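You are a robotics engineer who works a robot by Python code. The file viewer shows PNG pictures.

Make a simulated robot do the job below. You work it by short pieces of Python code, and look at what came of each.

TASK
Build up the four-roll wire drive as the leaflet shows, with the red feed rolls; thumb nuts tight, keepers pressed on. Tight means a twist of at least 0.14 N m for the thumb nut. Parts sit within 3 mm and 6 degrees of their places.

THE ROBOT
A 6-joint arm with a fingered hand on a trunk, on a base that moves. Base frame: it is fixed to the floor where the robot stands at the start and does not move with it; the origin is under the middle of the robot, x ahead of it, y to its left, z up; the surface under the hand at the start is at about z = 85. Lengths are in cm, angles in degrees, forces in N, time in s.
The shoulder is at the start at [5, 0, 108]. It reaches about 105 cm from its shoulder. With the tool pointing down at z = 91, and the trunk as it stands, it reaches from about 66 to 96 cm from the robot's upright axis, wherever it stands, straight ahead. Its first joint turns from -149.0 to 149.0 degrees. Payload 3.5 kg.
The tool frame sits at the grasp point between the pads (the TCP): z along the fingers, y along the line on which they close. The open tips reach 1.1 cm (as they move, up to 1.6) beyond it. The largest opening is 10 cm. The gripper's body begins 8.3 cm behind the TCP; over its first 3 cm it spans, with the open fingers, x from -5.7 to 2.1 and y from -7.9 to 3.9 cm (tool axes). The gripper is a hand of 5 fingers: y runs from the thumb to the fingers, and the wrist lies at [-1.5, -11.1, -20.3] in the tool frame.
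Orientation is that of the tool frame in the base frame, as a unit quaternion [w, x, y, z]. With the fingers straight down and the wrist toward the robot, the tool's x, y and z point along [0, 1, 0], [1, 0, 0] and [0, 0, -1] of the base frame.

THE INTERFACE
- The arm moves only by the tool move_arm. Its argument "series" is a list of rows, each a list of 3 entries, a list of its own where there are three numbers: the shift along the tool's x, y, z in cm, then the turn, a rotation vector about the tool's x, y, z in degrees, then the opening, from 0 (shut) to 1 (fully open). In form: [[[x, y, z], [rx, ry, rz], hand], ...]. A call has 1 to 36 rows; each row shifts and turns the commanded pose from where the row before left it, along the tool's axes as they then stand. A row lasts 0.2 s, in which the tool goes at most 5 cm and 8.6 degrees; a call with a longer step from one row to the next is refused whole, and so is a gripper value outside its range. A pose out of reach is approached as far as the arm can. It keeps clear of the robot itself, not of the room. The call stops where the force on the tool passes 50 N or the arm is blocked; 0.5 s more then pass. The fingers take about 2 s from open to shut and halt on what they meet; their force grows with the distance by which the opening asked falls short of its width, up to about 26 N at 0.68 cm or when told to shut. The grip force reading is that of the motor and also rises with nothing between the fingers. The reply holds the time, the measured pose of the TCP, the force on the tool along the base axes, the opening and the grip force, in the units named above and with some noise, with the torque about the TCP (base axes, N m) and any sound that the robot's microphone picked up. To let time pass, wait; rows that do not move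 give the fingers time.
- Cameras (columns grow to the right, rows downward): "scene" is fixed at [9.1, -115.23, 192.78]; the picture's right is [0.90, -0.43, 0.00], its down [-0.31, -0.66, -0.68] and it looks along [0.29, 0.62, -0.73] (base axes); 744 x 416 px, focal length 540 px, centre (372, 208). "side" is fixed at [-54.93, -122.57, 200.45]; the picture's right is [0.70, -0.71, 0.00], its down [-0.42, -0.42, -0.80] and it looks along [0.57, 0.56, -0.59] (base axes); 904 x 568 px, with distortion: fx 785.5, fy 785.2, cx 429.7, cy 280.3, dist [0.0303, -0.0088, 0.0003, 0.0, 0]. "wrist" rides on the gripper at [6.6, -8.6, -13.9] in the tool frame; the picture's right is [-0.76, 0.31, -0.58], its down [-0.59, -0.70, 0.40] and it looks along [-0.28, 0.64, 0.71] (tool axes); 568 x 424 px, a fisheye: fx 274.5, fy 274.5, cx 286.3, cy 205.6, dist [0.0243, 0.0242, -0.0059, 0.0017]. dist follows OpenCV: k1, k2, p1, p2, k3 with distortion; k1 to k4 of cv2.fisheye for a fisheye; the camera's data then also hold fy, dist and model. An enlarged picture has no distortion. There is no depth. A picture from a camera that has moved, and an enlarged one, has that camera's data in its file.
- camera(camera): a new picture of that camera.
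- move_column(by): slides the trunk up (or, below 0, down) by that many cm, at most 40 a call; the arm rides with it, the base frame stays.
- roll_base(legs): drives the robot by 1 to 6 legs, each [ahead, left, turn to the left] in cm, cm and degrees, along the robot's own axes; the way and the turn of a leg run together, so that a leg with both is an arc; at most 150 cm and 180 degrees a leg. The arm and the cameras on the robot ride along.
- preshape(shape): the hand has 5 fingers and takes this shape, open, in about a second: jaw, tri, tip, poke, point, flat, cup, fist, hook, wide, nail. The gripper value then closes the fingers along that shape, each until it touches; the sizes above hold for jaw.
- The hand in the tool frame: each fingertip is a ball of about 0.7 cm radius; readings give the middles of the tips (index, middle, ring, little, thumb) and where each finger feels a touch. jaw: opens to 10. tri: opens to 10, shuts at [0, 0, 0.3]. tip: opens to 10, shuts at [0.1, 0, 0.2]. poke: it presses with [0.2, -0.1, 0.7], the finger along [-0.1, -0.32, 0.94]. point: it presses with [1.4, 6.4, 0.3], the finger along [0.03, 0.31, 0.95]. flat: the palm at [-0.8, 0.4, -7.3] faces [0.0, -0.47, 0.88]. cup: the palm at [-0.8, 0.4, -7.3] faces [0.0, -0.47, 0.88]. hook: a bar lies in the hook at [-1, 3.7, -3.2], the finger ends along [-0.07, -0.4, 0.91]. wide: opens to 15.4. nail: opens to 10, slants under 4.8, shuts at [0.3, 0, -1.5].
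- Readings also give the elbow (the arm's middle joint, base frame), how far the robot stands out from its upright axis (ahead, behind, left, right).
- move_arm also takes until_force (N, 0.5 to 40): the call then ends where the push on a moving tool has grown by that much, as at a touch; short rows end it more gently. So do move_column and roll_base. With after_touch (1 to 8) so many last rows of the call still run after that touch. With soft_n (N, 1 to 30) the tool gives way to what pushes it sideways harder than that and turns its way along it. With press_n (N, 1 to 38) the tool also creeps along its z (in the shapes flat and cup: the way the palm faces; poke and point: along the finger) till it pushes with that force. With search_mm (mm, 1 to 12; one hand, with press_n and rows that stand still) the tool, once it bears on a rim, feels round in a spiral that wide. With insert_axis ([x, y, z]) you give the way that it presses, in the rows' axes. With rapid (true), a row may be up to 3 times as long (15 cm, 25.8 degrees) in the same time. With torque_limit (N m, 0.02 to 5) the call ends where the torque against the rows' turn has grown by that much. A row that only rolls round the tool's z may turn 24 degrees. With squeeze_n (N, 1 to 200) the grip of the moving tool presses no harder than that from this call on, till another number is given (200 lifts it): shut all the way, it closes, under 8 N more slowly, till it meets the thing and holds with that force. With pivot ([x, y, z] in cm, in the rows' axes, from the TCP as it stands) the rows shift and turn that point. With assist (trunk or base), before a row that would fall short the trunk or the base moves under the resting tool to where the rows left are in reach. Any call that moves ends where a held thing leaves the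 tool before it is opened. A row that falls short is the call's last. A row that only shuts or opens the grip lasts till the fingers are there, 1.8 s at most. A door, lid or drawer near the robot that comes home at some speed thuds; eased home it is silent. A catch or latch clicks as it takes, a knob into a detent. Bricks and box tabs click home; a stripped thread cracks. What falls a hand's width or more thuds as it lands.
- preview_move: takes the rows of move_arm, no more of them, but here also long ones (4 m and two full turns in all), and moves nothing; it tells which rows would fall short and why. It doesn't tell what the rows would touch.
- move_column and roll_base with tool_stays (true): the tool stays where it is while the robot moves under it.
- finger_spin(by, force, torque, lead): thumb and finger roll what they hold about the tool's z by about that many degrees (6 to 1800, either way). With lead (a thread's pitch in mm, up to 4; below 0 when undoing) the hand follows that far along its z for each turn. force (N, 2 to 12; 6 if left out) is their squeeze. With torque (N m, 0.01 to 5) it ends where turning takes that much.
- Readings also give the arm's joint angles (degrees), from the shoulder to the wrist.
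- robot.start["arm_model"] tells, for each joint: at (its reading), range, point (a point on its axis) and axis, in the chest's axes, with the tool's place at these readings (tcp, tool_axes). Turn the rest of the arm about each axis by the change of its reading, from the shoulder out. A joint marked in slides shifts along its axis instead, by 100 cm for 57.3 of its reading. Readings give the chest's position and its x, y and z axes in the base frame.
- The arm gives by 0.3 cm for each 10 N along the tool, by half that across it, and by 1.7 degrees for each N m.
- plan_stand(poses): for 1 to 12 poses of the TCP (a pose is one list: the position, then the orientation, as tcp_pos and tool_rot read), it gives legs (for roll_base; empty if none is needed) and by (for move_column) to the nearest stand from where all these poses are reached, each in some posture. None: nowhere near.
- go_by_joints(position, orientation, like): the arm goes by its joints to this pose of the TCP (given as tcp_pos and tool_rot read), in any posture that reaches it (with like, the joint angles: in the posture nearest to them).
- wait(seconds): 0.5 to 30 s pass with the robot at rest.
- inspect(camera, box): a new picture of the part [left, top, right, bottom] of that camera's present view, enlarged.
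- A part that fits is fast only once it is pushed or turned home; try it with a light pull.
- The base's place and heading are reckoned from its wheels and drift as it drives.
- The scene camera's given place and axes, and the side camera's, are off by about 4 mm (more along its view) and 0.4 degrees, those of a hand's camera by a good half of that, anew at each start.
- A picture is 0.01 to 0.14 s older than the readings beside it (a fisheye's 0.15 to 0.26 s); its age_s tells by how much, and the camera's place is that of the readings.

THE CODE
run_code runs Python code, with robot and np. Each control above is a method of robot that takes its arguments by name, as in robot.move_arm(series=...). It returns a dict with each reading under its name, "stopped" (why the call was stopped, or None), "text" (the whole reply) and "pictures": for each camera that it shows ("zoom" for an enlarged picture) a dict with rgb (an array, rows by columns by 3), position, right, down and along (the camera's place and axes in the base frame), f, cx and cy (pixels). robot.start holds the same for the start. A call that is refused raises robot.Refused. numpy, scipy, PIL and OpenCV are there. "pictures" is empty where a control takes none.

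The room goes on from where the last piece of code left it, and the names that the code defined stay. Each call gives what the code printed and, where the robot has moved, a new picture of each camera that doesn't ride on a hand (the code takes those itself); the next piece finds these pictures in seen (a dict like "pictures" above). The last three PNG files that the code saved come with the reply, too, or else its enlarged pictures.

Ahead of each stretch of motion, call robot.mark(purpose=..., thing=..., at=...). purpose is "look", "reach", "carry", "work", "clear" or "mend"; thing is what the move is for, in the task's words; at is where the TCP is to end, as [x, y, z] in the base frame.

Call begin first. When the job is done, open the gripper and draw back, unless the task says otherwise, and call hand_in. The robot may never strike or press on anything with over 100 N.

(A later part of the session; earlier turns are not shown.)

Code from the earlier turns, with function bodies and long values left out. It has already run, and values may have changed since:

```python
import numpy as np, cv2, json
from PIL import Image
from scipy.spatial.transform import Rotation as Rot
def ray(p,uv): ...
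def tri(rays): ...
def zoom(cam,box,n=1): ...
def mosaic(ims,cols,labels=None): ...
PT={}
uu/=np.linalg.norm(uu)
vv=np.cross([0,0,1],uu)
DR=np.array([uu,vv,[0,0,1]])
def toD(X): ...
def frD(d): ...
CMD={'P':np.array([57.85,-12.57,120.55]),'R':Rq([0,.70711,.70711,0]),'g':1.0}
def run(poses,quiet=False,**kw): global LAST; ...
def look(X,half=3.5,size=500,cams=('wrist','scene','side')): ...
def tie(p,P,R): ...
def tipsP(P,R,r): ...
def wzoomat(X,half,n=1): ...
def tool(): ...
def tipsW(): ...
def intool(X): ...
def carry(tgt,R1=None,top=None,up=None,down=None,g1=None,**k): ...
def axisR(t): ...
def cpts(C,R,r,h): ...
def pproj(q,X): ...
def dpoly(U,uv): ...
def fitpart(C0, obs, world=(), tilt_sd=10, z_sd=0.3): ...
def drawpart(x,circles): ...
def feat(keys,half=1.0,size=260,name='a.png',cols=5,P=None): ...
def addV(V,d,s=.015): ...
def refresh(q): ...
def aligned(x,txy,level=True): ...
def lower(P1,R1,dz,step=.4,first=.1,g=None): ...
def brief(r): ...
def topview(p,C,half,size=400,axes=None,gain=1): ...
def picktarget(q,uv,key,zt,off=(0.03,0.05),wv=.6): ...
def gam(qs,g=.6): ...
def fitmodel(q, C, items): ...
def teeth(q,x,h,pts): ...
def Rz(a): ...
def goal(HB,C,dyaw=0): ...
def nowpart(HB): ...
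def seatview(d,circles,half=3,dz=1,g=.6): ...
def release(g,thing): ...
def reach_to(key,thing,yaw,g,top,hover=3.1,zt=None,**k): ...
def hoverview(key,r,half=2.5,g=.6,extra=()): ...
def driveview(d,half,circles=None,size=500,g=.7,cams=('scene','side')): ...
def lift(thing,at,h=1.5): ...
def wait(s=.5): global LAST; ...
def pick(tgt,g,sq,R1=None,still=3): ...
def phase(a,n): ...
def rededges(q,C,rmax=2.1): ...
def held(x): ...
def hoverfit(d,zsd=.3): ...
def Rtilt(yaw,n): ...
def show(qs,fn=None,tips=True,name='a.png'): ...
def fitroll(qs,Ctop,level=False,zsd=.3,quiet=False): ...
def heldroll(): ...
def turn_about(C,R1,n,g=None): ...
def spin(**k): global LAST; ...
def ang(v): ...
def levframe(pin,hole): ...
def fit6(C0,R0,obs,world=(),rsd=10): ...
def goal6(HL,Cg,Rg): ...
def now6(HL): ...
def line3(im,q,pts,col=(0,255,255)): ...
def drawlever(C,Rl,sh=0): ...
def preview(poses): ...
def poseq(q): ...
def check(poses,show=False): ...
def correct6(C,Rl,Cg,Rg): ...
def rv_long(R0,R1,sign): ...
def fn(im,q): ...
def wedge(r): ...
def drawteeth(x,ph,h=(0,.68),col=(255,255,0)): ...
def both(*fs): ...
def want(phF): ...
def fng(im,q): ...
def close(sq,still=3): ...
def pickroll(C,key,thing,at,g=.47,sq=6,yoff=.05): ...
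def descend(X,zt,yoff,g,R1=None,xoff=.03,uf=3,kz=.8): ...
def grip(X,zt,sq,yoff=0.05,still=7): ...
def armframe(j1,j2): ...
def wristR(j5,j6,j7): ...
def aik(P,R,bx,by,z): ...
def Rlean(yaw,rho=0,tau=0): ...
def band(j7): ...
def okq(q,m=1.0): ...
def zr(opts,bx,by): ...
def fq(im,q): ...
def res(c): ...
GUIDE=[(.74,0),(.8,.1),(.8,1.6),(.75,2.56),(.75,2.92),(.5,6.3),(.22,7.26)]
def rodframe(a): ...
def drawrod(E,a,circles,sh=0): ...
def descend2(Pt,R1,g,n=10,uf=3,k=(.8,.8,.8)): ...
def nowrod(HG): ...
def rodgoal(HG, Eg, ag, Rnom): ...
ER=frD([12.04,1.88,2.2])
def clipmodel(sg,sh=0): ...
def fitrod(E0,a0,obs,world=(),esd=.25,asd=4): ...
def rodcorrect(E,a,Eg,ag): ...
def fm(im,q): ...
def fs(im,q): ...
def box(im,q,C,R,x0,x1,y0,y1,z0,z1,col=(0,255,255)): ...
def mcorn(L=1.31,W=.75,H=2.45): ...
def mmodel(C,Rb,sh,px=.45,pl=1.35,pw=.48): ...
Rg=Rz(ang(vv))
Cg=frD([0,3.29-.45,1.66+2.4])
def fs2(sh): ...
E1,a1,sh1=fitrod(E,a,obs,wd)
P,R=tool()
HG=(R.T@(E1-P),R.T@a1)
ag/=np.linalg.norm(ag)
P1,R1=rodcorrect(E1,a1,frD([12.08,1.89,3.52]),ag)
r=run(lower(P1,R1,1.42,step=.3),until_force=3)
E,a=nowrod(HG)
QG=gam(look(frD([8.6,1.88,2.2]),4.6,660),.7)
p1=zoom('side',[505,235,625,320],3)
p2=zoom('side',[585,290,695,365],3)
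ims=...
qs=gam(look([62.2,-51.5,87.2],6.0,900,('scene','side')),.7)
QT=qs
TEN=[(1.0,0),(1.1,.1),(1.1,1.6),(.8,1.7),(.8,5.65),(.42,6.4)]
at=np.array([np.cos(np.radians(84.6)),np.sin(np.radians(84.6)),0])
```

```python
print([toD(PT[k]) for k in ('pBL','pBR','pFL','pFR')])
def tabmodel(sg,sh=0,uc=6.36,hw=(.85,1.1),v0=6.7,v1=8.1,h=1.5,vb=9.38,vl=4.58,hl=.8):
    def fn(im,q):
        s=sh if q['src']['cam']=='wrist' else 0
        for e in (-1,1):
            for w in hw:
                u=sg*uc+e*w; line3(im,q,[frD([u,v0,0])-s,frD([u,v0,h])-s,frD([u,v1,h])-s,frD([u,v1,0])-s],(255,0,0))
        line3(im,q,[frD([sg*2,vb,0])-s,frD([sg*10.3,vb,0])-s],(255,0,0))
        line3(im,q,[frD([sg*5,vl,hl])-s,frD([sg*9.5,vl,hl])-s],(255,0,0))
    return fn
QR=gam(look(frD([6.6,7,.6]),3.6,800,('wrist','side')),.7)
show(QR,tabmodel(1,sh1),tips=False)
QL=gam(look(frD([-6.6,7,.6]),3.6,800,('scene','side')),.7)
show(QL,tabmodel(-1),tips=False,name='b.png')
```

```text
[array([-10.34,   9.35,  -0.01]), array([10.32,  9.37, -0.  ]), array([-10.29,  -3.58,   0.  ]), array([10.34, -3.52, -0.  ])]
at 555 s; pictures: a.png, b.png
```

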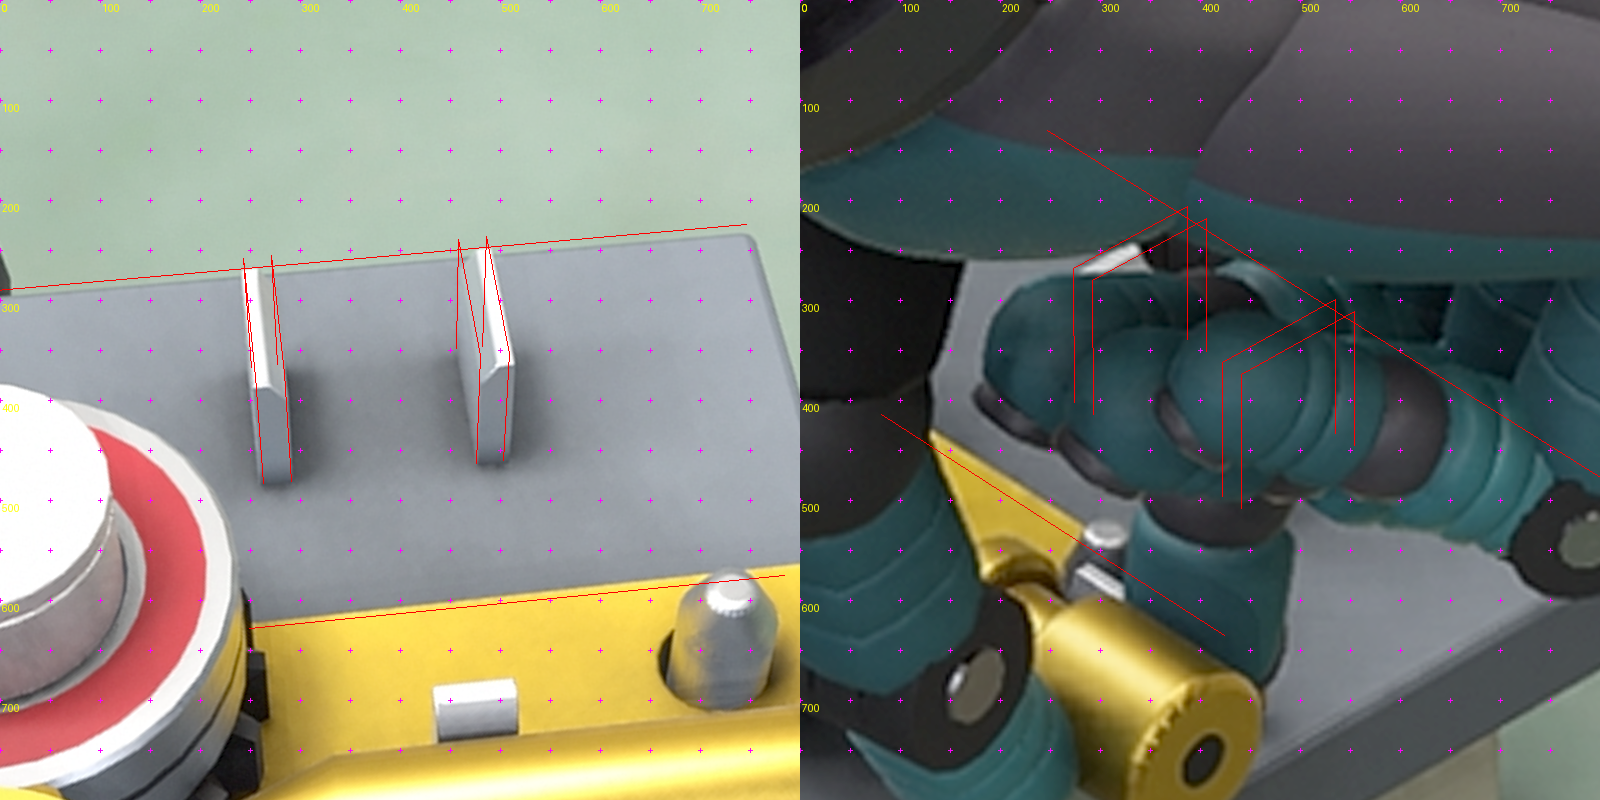

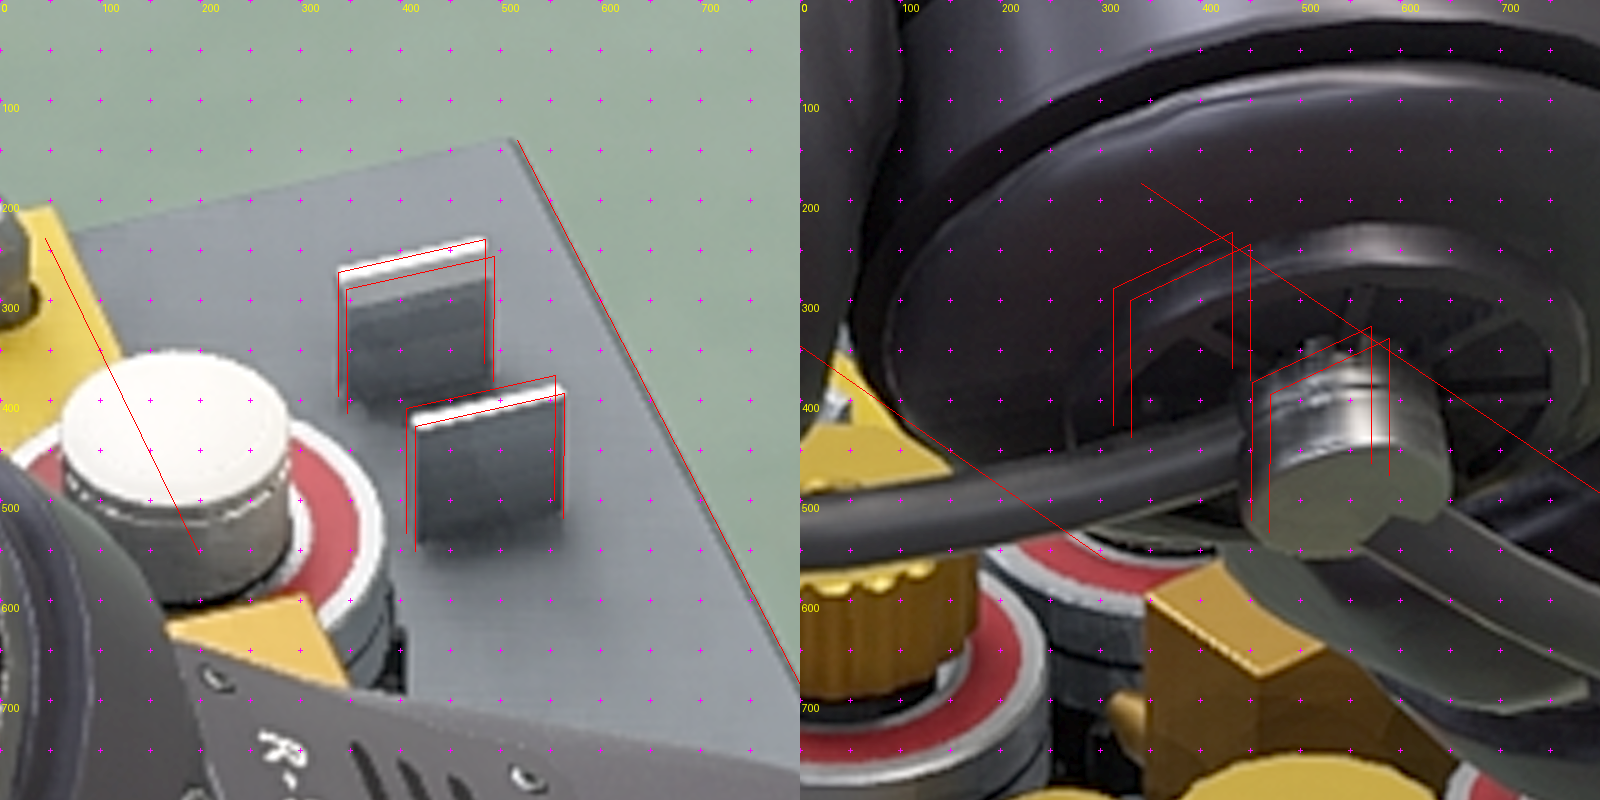

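```python
PT['g1End']=np.array([58.87,-54.36,87.17]); PT['g2End']=np.array([64.82,-54.95,87.18])
def tenpose(E,a,rho,tau,s=1.15):
    yaw=ang(a)-90; R=Rlean(yaw,rho,tau); return E+a*s-R@[.08,0,.28],R
ETL=frD([-6.36,11.2,.8]); ETR=frD([6.36,11.2,.8])
for nm,E_,a_ in (('g1',PT['g1End'],at),('g2',PT['g2End'],at),('L',ETL,-vv),('R',ETR,-vv)):
    print(nm)
    for tau in (-20,-10,0,10,20):
        row=[]
        for rho in (-20,-10,0,10):
            P_,R_=tenpose(E_,a_,rho,tau); q=aik(P_,R_,-12.96,-3.64,120.3); row.append('%s %s'%(np.round(q[[2,3,4,5]]).astype(int),okq(q)))
        print('  tau',tau,' | '.join(row))
```

```text
g1
  tau -20 [ 69  50 -27 -83] True | [ 70  25 -31 -59] True | [ 72   8 -39 -43] True | [ 75  -3 -48 -34] True
  tau -10 [ 70  52 -34 -77] True | [ 72  33 -38 -59] True | [ 74  18 -45 -47] True | [ 77   8 -54 -38] True
  tau 0 [ 72  55 -41 -72] True | [ 74  39 -46 -58] True | [ 76  27 -52 -48] True | [ 79  17 -60 -41] True
  tau 10 [ 74  59 -47 -67] True | [ 76  45 -52 -56] True | [ 78  34 -59 -48] True | [ 81  26 -67 -42] False
  tau 20 [ 76  62 -53 -62] True | [ 78  51 -59 -53] True | [ 81  41 -66 -47] False | [ 83  33 -73 -42] False
g2
  tau -20 [ 74  45 -25 -77] True | [ 75  21 -31 -54] True | [ 77   5 -39 -39] True | [ 80  -4 -49 -31] True
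  tau -10 [ 75  49 -32 -73] True | [ 77  30 -38 -55] True | [ 79  16 -45 -43] True | [ 82   7 -54 -35] False
  tau 0 [ 77  53 -39 -68] True | [ 78  37 -44 -54] True | [ 81  25 -52 -45] False | [ 84  16 -60 -38] False
  tau 10 [ 78  57 -45 -64] True | [ 80  44 -51 -53] False | [ 83  33 -58 -45] False | [ 86  25 -66 -39] False
  tau 20 [ 80  61 -51 -59] True | [ 82  50 -57 -50] False | [ 85  40 -65 -44] False | [ 88  33 -72 -39] False
L
  tau -20 [  66   58  -92 -125] True | [  64   50  -86 -122] True | [  62   42  -80 -118] True | [  61   32  -75 -112] True
  tau -10 [  69   56  -96 -116] True | [  67   47  -92 -114] True | [  66   38  -87 -110] True | [  64   29  -84 -106] True
  tau 0 [  71   54 -101 -107] True | [  70   45  -98 -106] True | [  69   36  -95 -104] True | [  68   27  -92 -101] True
  tau 10 [  74   53 -106  -99] False | [  73   44 -104  -98] False | [  73   35 -102  -97] False | [  72   25 -101  -96] False
  tau 20 [  76   53 -110  -91] False | [  76   43 -110  -91] False | [  76   34 -109  -91] False | [  76   25 -108  -92] False
R
  tau -20 [  72   56 -100 -130] True | [  69   49  -94 -128] True | [  67   41  -87 -126] True | [  65   33  -81 -122] True
  tau -10 [  74   54 -104 -121] True | [  72   46  -99 -120] True | [  70   37  -94 -118] True | [  68   29  -89 -115] True
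  tau 0 [  76   51 -109 -113] True | [  75   43 -105 -112] True | [  73   34 -101 -111] True | [  72   25  -97 -110] True
  tau 10 [  79   50 -113 -104] False | [  78   41 -110 -105] False | [  76   32 -107 -105] False | [  75   23 -105 -105] False
  tau 20 [  81   49 -117  -96] False | [  80   40 -116  -98] False | [  80   30 -114  -99] False | [  79   21 -112 -101] False
at 555 s; pictures: none, as the robot has not moved
```

```python
Pt1,Rt1=tenpose(PT['g1End'],at,0,-10); print(Pt1)
def mk_(): return carry(Pt1+[0,0,3],Rt1,top=100.5,g1=.33,gs=(.3,.8),rs=(.2,.85))
ps=mk_(); print(len(ps),np.array([p[0] for p in ps]).round(1))
ok=check(ps+[(Pt1,Rt1,.33)]); print(ok)
if ok:
    release(.3,'brass guide')
    robot.mark(purpose='reach',thing='tension unit',at=[float(v) for v in Pt1.round(1)])
    r=run(mk_())
    K1=PT['g1End']+at*1.15; print(intool(K1))
    qs=gam(look(PT['g1End']+at*2.8,4.3,660),.7); show(qs,drawrod(PT['g1End'],at,TEN,0))
    qs2=gam(look(frD([8,2,2.2]),5,660,('scene','side')),.7); show(qs2,both(drawrod(ER,-uu,GUIDE,0),mmodel(Cg,Rg,np.zeros(3))),tips=False,name='b.png')
```

```text
[ 58.98 -53.25  87.46]
11 [[ 47.  -31.4  97.1]
 [ 47.4 -32.2  99.1]
 [ 49.1 -35.3 100. ]
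 [ 51.1 -38.9 100.3]
 [ 53.1 -42.5 100.3]
 [ 55.  -46.1 100. ]
 [ 57.  -49.6  99.3]
 [ 58.6 -52.5  97. ]
 [ 59.  -53.2  93.4]
 [ 59.  -53.2  91.2]
 [ 59.  -53.2  90.5]]
True
t=556.9 tcp_pos=[46.92, -31.49, 96.19] force=[-0.1, -0.6, -0.5] ft_torque=[-0.02, -0.03, -0.01] gripper_width=2.68 gripper_force=0.1 | err [-0.06 -0.06 -0.19] [-0.31 -0.37 -0.33] | tips [-0.02, 2.23, 0.34] [-0.01, -2.31, 0.29] | q [33.7, 85.7, 0.0, 2.8, 23.3, -55.0, -32.6] chestz 120.28 {'mean force': [0.18, -0.37, 0.42]}
t=559.8 tcp_pos=[58.93, -53.36, 90.36] force=[0.6, -0.8, 0.9] ft_torque=[0.04, -0.02, -0.03] gripper_width=2.76 gripper_force=0.0 | err [-0.05 -0.11 -0.1 ] [-0.07 -0.15 -0.12] | tips [0.01, 2.36, 0.38] [0.08, -2.37, 0.31] | q [39.4, 82.4, 0.0, 14.7, 17.6, -47.3, -45.2] chestz 120.28 {}
[ 0.65 -0.02  3.11]
at 560 s; pictures: scene, side, a.png, b.png
```

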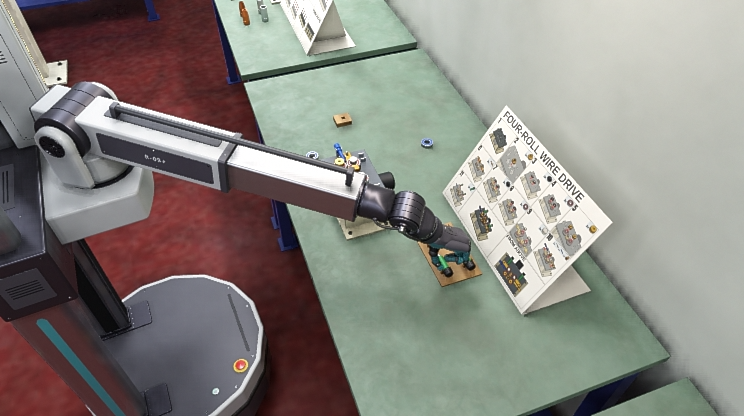

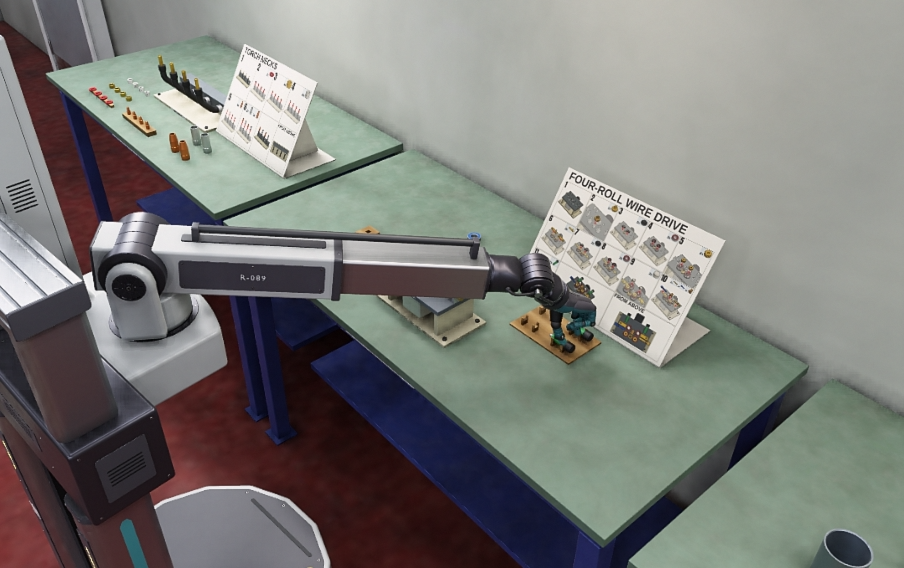

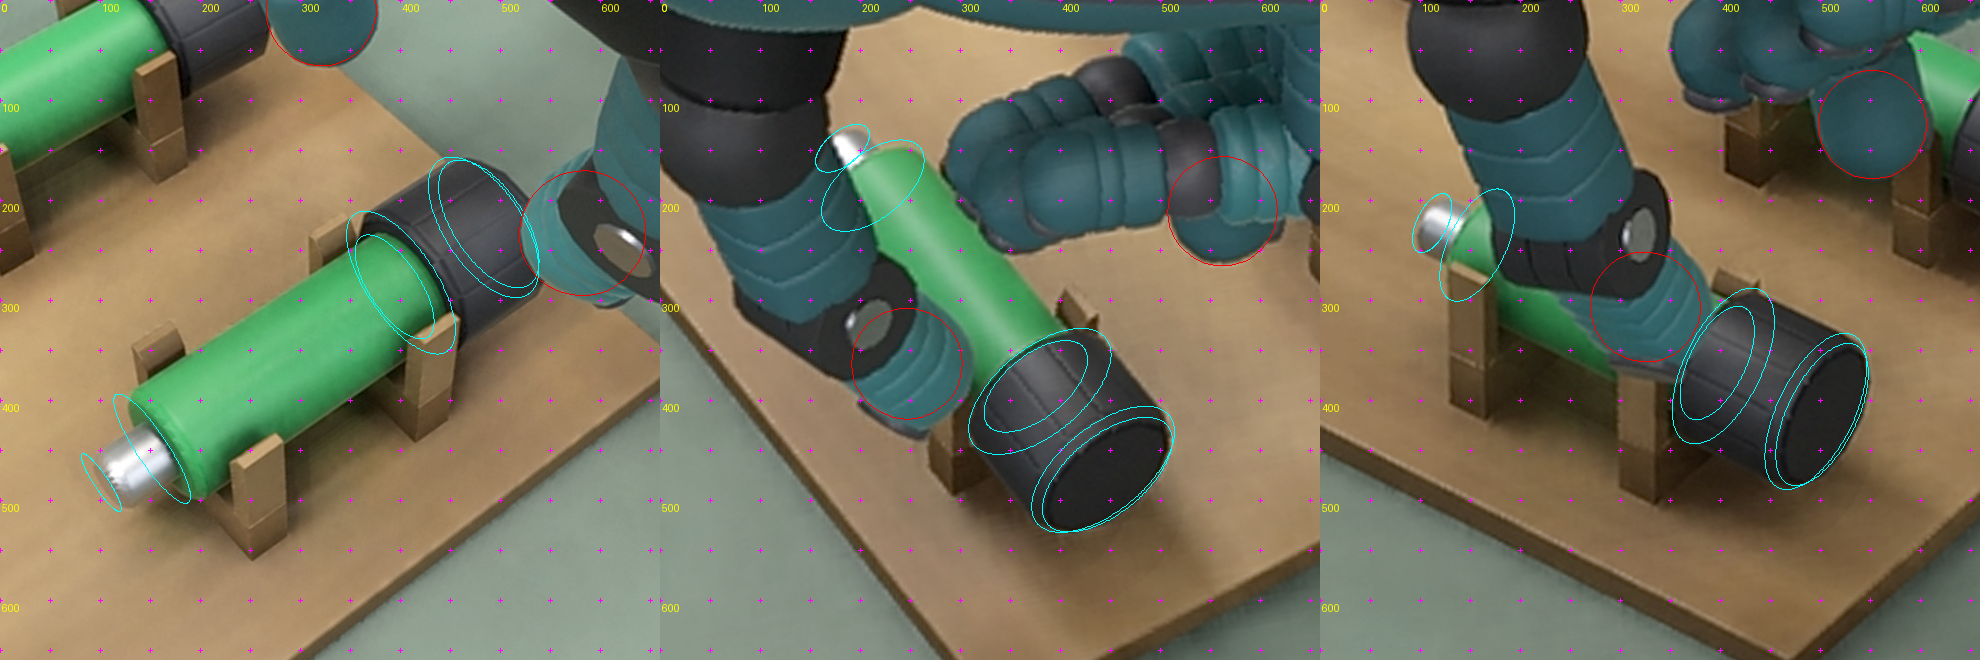

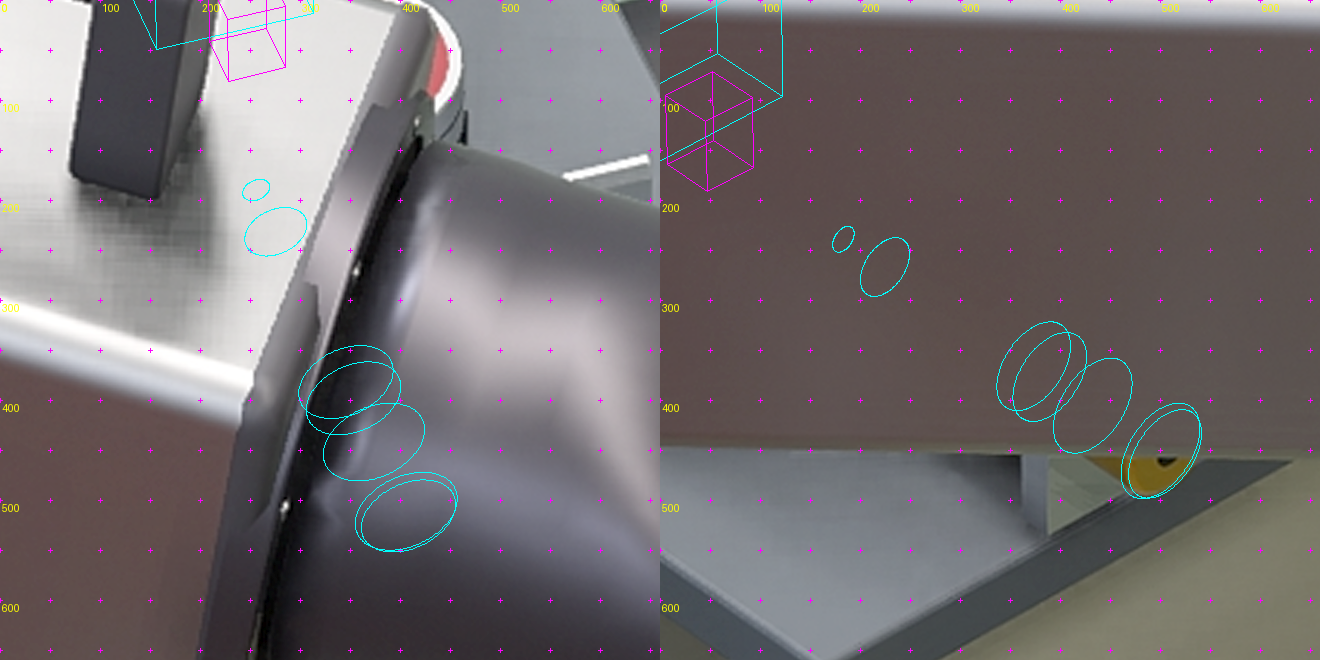

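```python
r=descend2(Pt1+[0,-.03,0],Rt1,.33)
print(tool()[0], intool(K1), r.get('touch'))
qs=gam(look(PT['g1End']+at*1.6,3.2,660),.6); show(qs,drawrod(PT['g1End'],at,TEN,0))
```

```text
t=562.1 tcp_pos=[59.0, -53.28, 87.37] force=[-0.1, 0.3, 0.1] ft_torque=[0.01, 0.01, -0.01] gripper_width=2.76 gripper_force=0.0 | err [ 0.03 -0.06 -0.18] [-0.07 -0.15 -0.12] | tips [0.01, 2.36, 0.38] [0.08, -2.37, 0.31] | q [39.4, 80.2, 0.0, 15.0, 18.2, -45.3, -46.1] chestz 120.27 {}
[ 58.98 -53.25  87.43] [ 0.08 -0.01  0.25] None
at 562 s; pictures: scene, side, a.png
```

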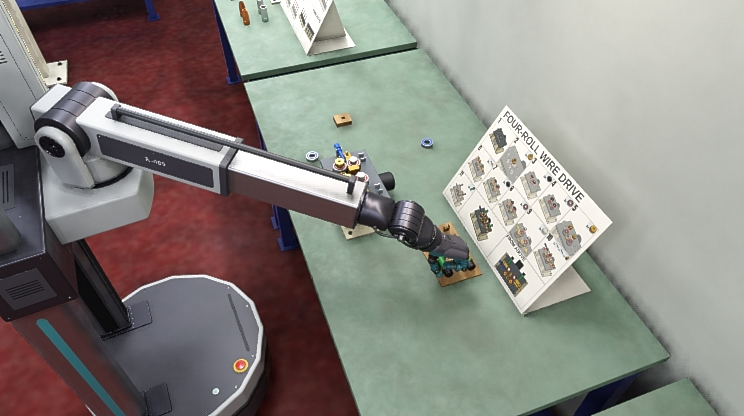

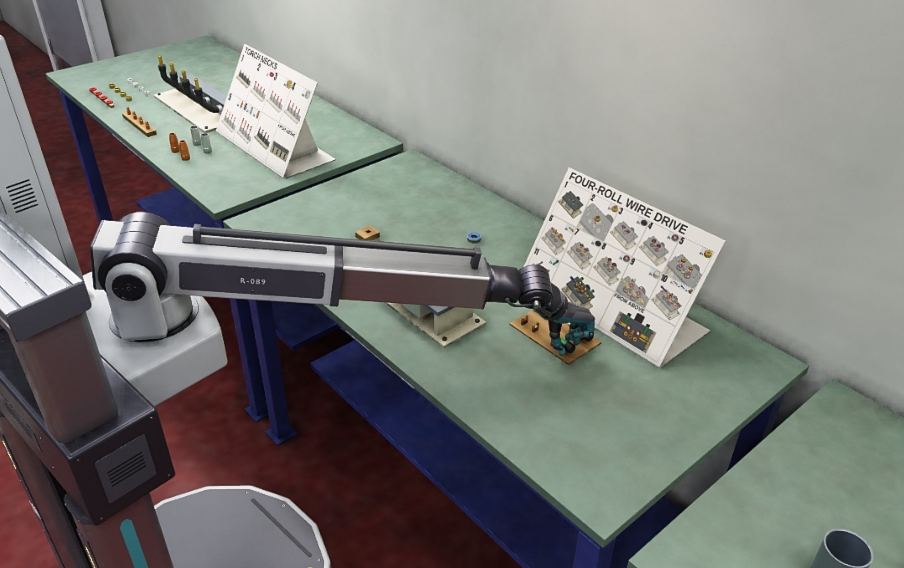

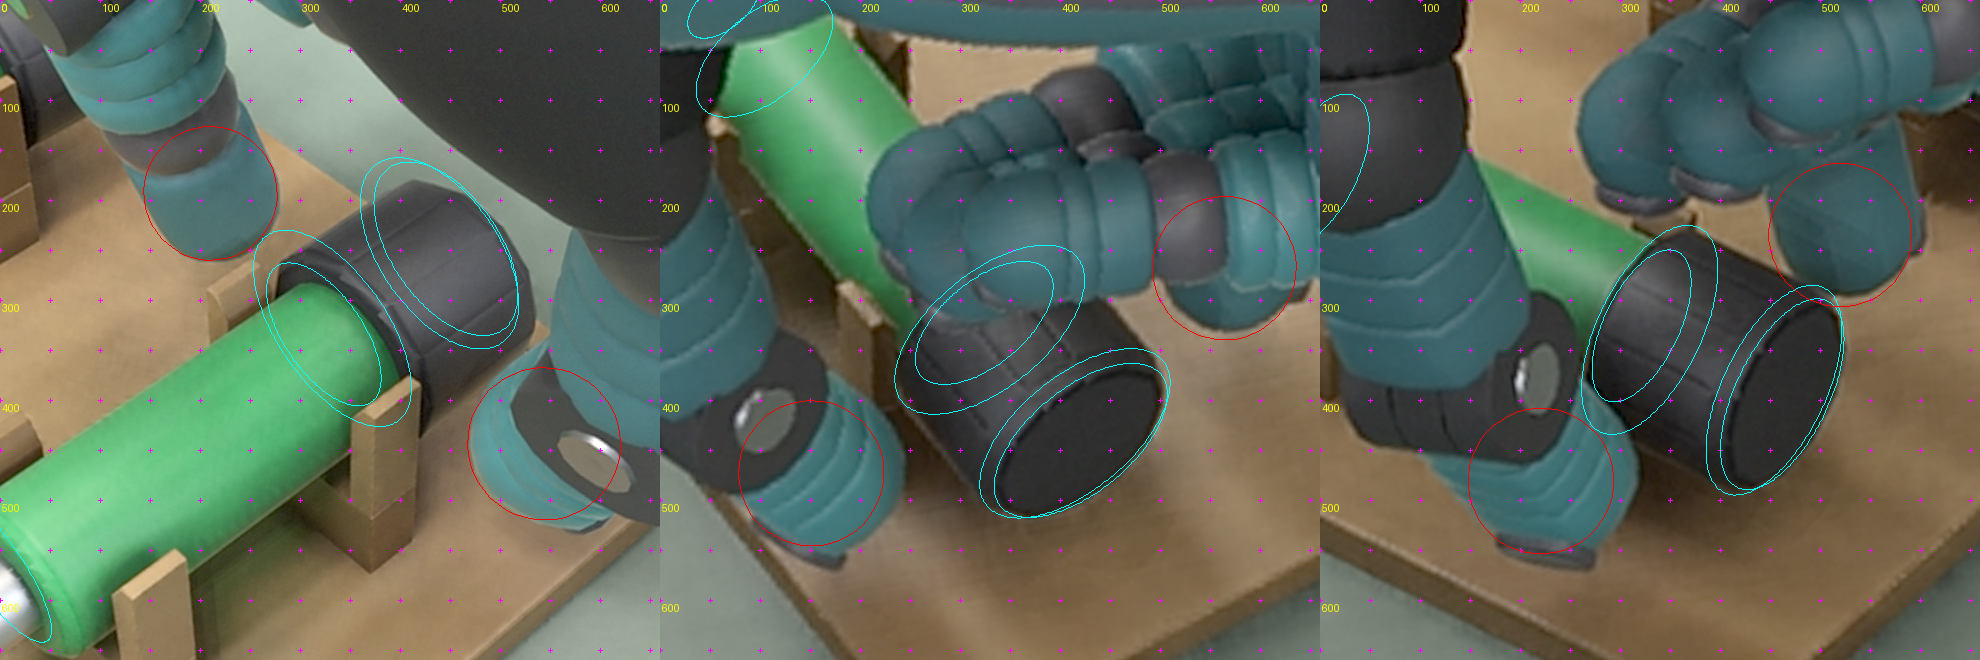

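```python
P2=CMD['P']+[-.12,0,0]
r=run([(P2,CMD['R'],CMD['g'])]+[(P2,CMD['R'],0)]*9,squeeze_n=10); print(r['fingertips'],r.get('touch'))
print(tool()[0], intool(K1))
qs=gam(look(PT['g1End']+at*1.6,3.2,660),.6); show(qs,drawrod(PT['g1End'],at,TEN,0))
```

```text
t=565.4 tcp_pos=[58.79, -53.3, 87.51] force=[1.6, -1.9, 0.5] ft_torque=[-0.01, 0.01, -0.02] gripper_width=2.12 gripper_force=10.0 | err [-0.06 -0.08 -0.04] [-0.07 -0.15 -0.12] | tips [0.08, 1.54, 0.31] [-0.03, -1.75, 0.29] | q [39.5, 80.2, 0.0, 14.9, 18.3, -45.2, -46.2] chestz 120.27 {'mean force': [1.43, 0.01, -0.1], 'touch': [[0.1, 0.99, 0.18], None, None, None, [0.03, -1.05, 0.42]]}
[[0.08, 1.54, 0.31], [-0.8, -1.56, -4.87], [-2.33, -2.0, -5.46], [-3.28, -1.72, -6.29], [-0.03, -1.75, 0.29]] [[0.1, 0.99, 0.18], None, None, None, [0.03, -1.05, 0.42]]
[ 58.82 -53.25  87.53] [0.11 0.16 0.34]
at 565 s; pictures: scene, side, a.png
```

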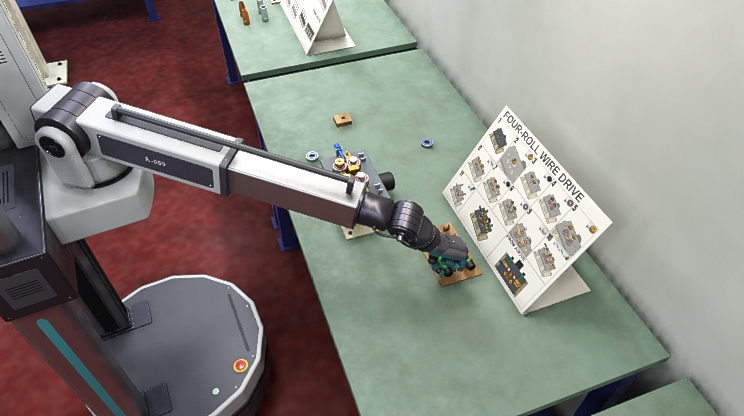

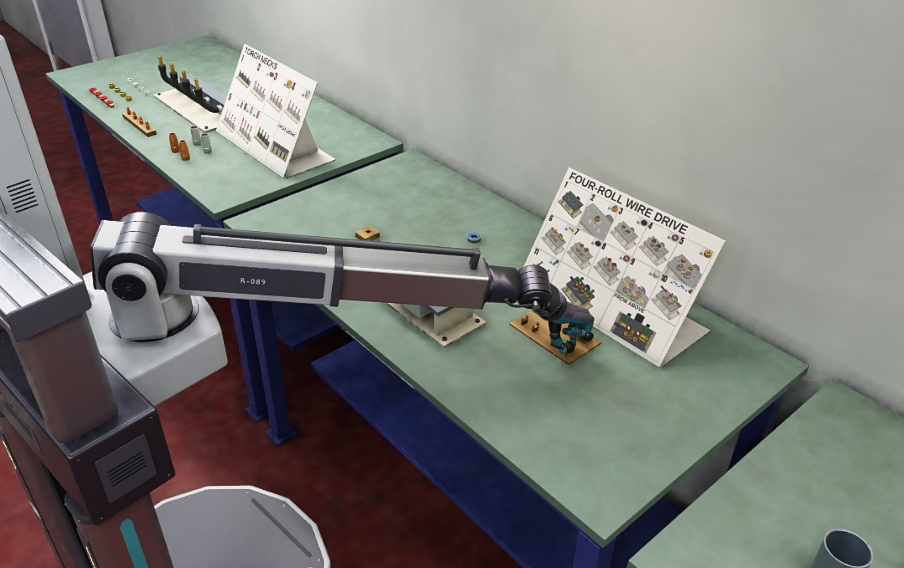

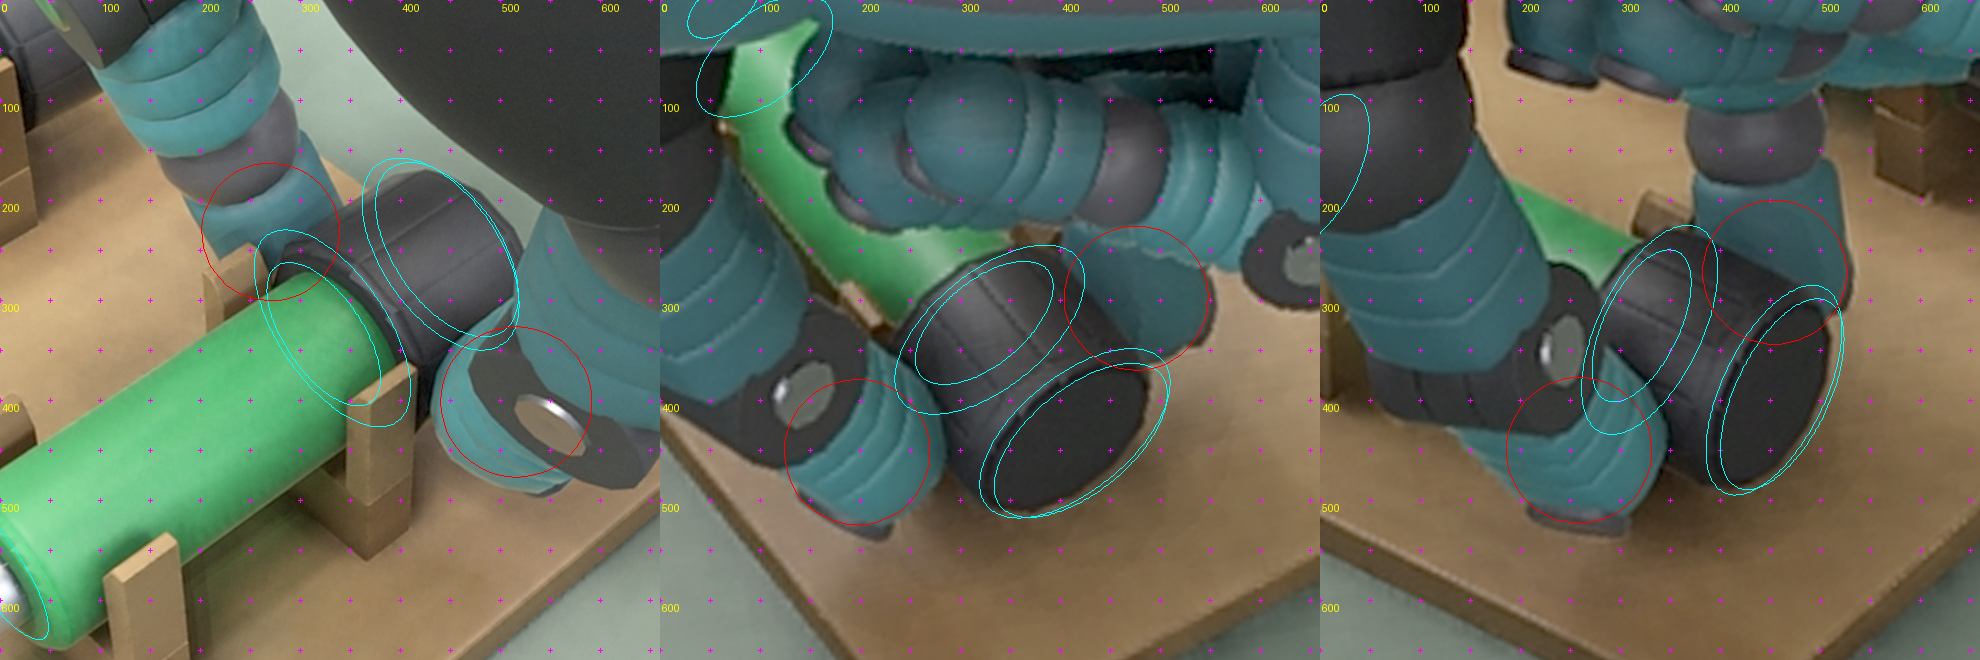

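```python
P,R=tool(); HG=(R.T@(PT['g1End']+[-.15,0,0]-P),R.T@at); print(HG)
Pg,Rg_=rodgoal(HG,ETL,-vv,Rlean(ang(-vv)-90,0,-10)); print(Pg)
robot.mark(purpose='carry',thing='tension unit',at=[float(v) for v in np.round(Pg,1)])
P=CMD['P'].copy();R=CMD['R']
r=run([(P+[x,0,z],R,0) for x,z in ((.06,.12),(.1,.45),(.1,1.0),(.1,1.55),(.1,1.9))]); print(r.get('touch'))
E,a=nowrod(HG)
QG=gam(look(E+a*3.0,4.3,660),.6); show(QG,drawrod(E,a,TEN,np.zeros(3)),tips=False)
```

```text
(array([-1.03,  0.01,  0.54]), array([ 0.98, -0.  , -0.17]))
[ 56.63 -15.01  95.08]
t=566.8 tcp_pos=[58.78, -53.19, 89.43] force=[-0.5, 0.9, 0.1] ft_torque=[-0.02, 0.0, 0.03] gripper_width=2.13 gripper_force=10.3 | err [-0.17  0.03 -0.02] [-0.07 -0.15 -0.12] | tips [0.14, 1.35, 0.29] [0.07, -1.64, 0.3] | q [39.4, 81.7, 0.0, 14.7, 17.8, -46.7, -45.5] chestz 120.26 {'touch': [[0.07, 0.98, 0.2], None, None, None, [0.13, -1.18, 0.41]]}
[[0.07, 0.98, 0.2], None, None, None, [0.13, -1.18, 0.41]]
at 567 s; pictures: scene, side, a.png
```

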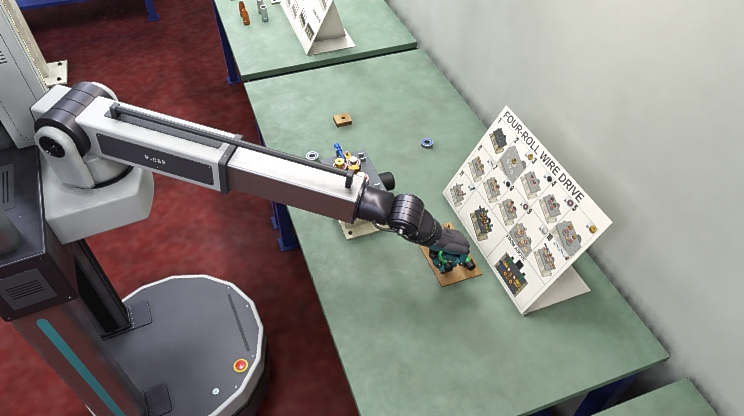

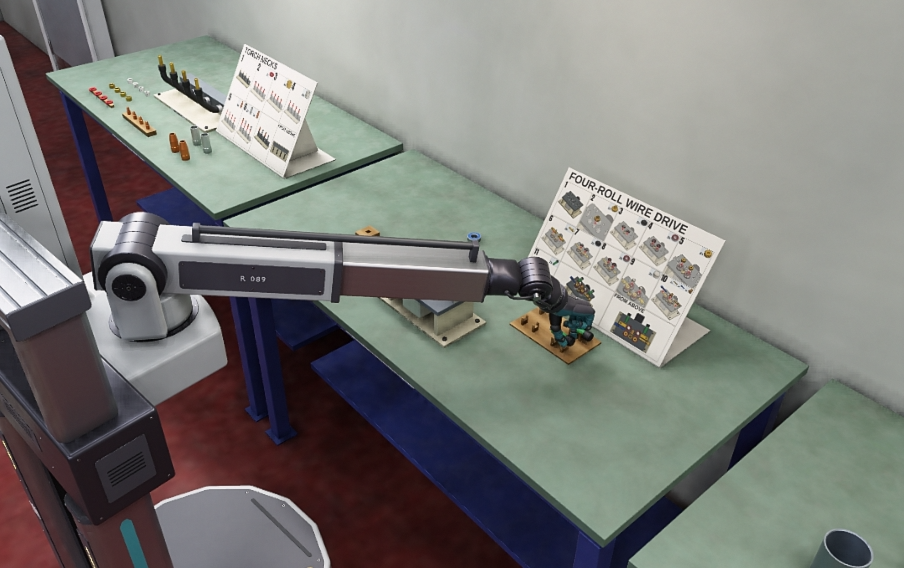

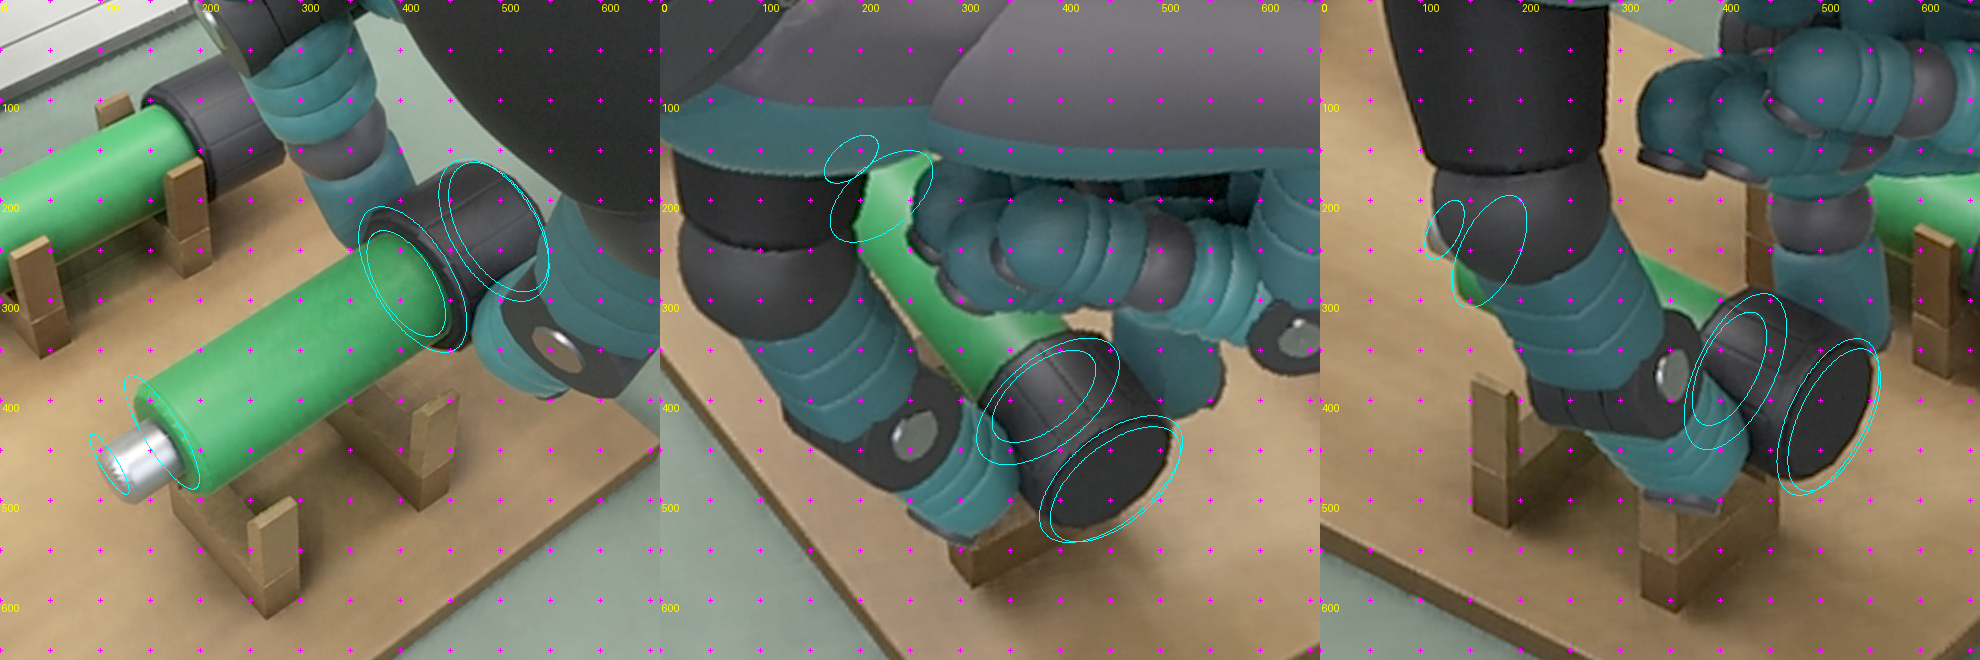

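```python
TEN=[(.95,0),(1.05,.1),(1.05,1.6),(.77,1.68),(.77,5.55),(.40,6.25),(.33,6.35)]
obs=[(QG[0],0,6.35,[(113,477)]),(QG[1],0,0,[(448,472)]),(QG[2],0,0,[(508,412)]),
     (QG[0],.77,1.68,[(378,236),(400,238),(425,265),(445,300),(448,325)]),(QG[0],.77,5.55,[(137,394),(206,492)]),(QG[2],.4,6.25,[(108,235),(112,252)]),
     (QG[0],1.05,.1,[(478,161),(510,173),(535,202)])]
E1,a1,sh=fitrod(E,a,obs); print(ang(a1),np.degrees(np.arcsin(a1[2])))
show(QG,drawrod(E1,a1,TEN,sh),tips=False)
P,R=tool(); HG=(R.T@(E1-P),R.T@a1); print(HG)
Eh=frD([-6.36,11.25,.8+2.1])
Pg,Rg_=rodgoal(HG,Eh,-vv,Rlean(ang(-vv)-90,0,-10)); print(Pg, aik(Pg-[0,0,2.2],Rg_,-12.96,-3.64,120.3))
ps=carry(Pg,Rg_,top=102.5,vmax=3.0,rs=(.15,.85)); print(len(ps))
for p,R_,g in ps: print(p.round(1), toD(p+R_@(HG[0]+HG[1]*6.35)).round(1), aik(p,R_,-12.96,-3.64,120.3).round(0))
print(check(ps+[(Pg-[0,0,2.2],Rg_,0)]))
```

```text
end [32.51 15.77 -4.67] axis [-1.    0.01 -0.05] wshift [ 0.09 -0.03 -0.04] sd [0.05 0.04 0.08 0.6  0.99] rms 1.2
84.33365591474973 -2.8705483088605948
(array([-1.  , -0.06,  0.33]), array([ 0.99,  0.  , -0.13]))
[ 56.76 -14.95  97.02] [  19.6    85.56   66.67   37.47  -89.51 -108.5 ]
23
[ 59.  -53.2  89.7] [26.2 15.9 -4.7] [ 40.  82.  74.  18. -47. -46.]
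[ 59.  -53.2  90.5] [26.2 15.9 -3.9] [ 40.  82.  73.  18. -48. -46.]
[ 59.  -53.2  91.7] [26.2 15.9 -2.7] [ 40.  83.  73.  17. -49. -45.]
[ 58.9 -53.1  93.5] [26.1 15.9 -0.9] [ 40.  85.  73.  17. -50. -45.]
[ 58.9 -52.8  95.7] [25.8 15.6  1.3] [ 40.  87.  73.  19. -53. -48.]
[ 58.9 -51.7  98.2] [24.8 14.9  3.8] [ 40.  89.  73.  22. -57. -54.]
[ 58.7 -49.5  99.9] [22.7 14.   5.6] [ 40.  90.  72.  25. -61. -60.]
[ 58.6 -46.8 100.9] [20.2 13.   6.6] [ 39.  91.  71.  28. -64. -65.]
[ 58.4 -44.  101.4] [17.7 12.   7.1] [ 38.  91.  70.  30. -67. -70.]
[ 58.3 -41.1 101.8] [15.2 11.1  7.5] [ 37.  92.  70.  32. -71. -75.]
[ 58.1 -38.3 102. ] [12.7 10.2  7.8] [ 35.  92.  69.  33. -74. -79.]
[ 57.9 -35.4 102.2] [10.3  9.3  7.9] [ 34.  92.  68.  34. -77. -83.]
[ 57.8 -32.5 102.2] [8.  8.5 8. ] [ 32.  92.  68.  36. -80. -87.]
[ 57.6 -29.6 102.2] [5.6 7.7 8. ] [ 31.  92.  68.  36. -83. -91.]
[ 57.4 -26.8 102.2] [3.4 7.  8. ] [ 29.  92.  67.  37. -86. -95.]
[ 57.3 -23.9 102. ] [1.1 6.4 7.9] [ 27.  92.  67.  37. -89. -98.]
[ 57.1 -21.  101.8] [-1.1  5.9  7.6] [  24.   92.   67.   37.  -92. -102.]
[ 57.  -18.4 101.3] [-3.3  5.4  7.2] [  22.   91.   67.   38.  -94. -105.]
[ 56.8 -16.3 100.6] [-5.1  5.1  6.5] [  21.   91.   67.   38.  -94. -106.]
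[ 56.8 -15.2  99.3] [-6.2  4.9  5.1] [  20.   89.   67.   37.  -93. -106.]
[ 56.8 -15.   98. ] [-6.3  4.9  3.9] [  20.   88.   67.   37.  -92. -107.]
[ 56.8 -15.   97.3] [-6.4  4.9  3.2] [  20.   88.   67.   37.  -91. -107.]
[ 56.8 -15.   97. ] [-6.4  4.9  2.9] [  20.   87.   67.   37.  -91. -107.]
True
at 567 s; pictures: scene, side, a.png
```

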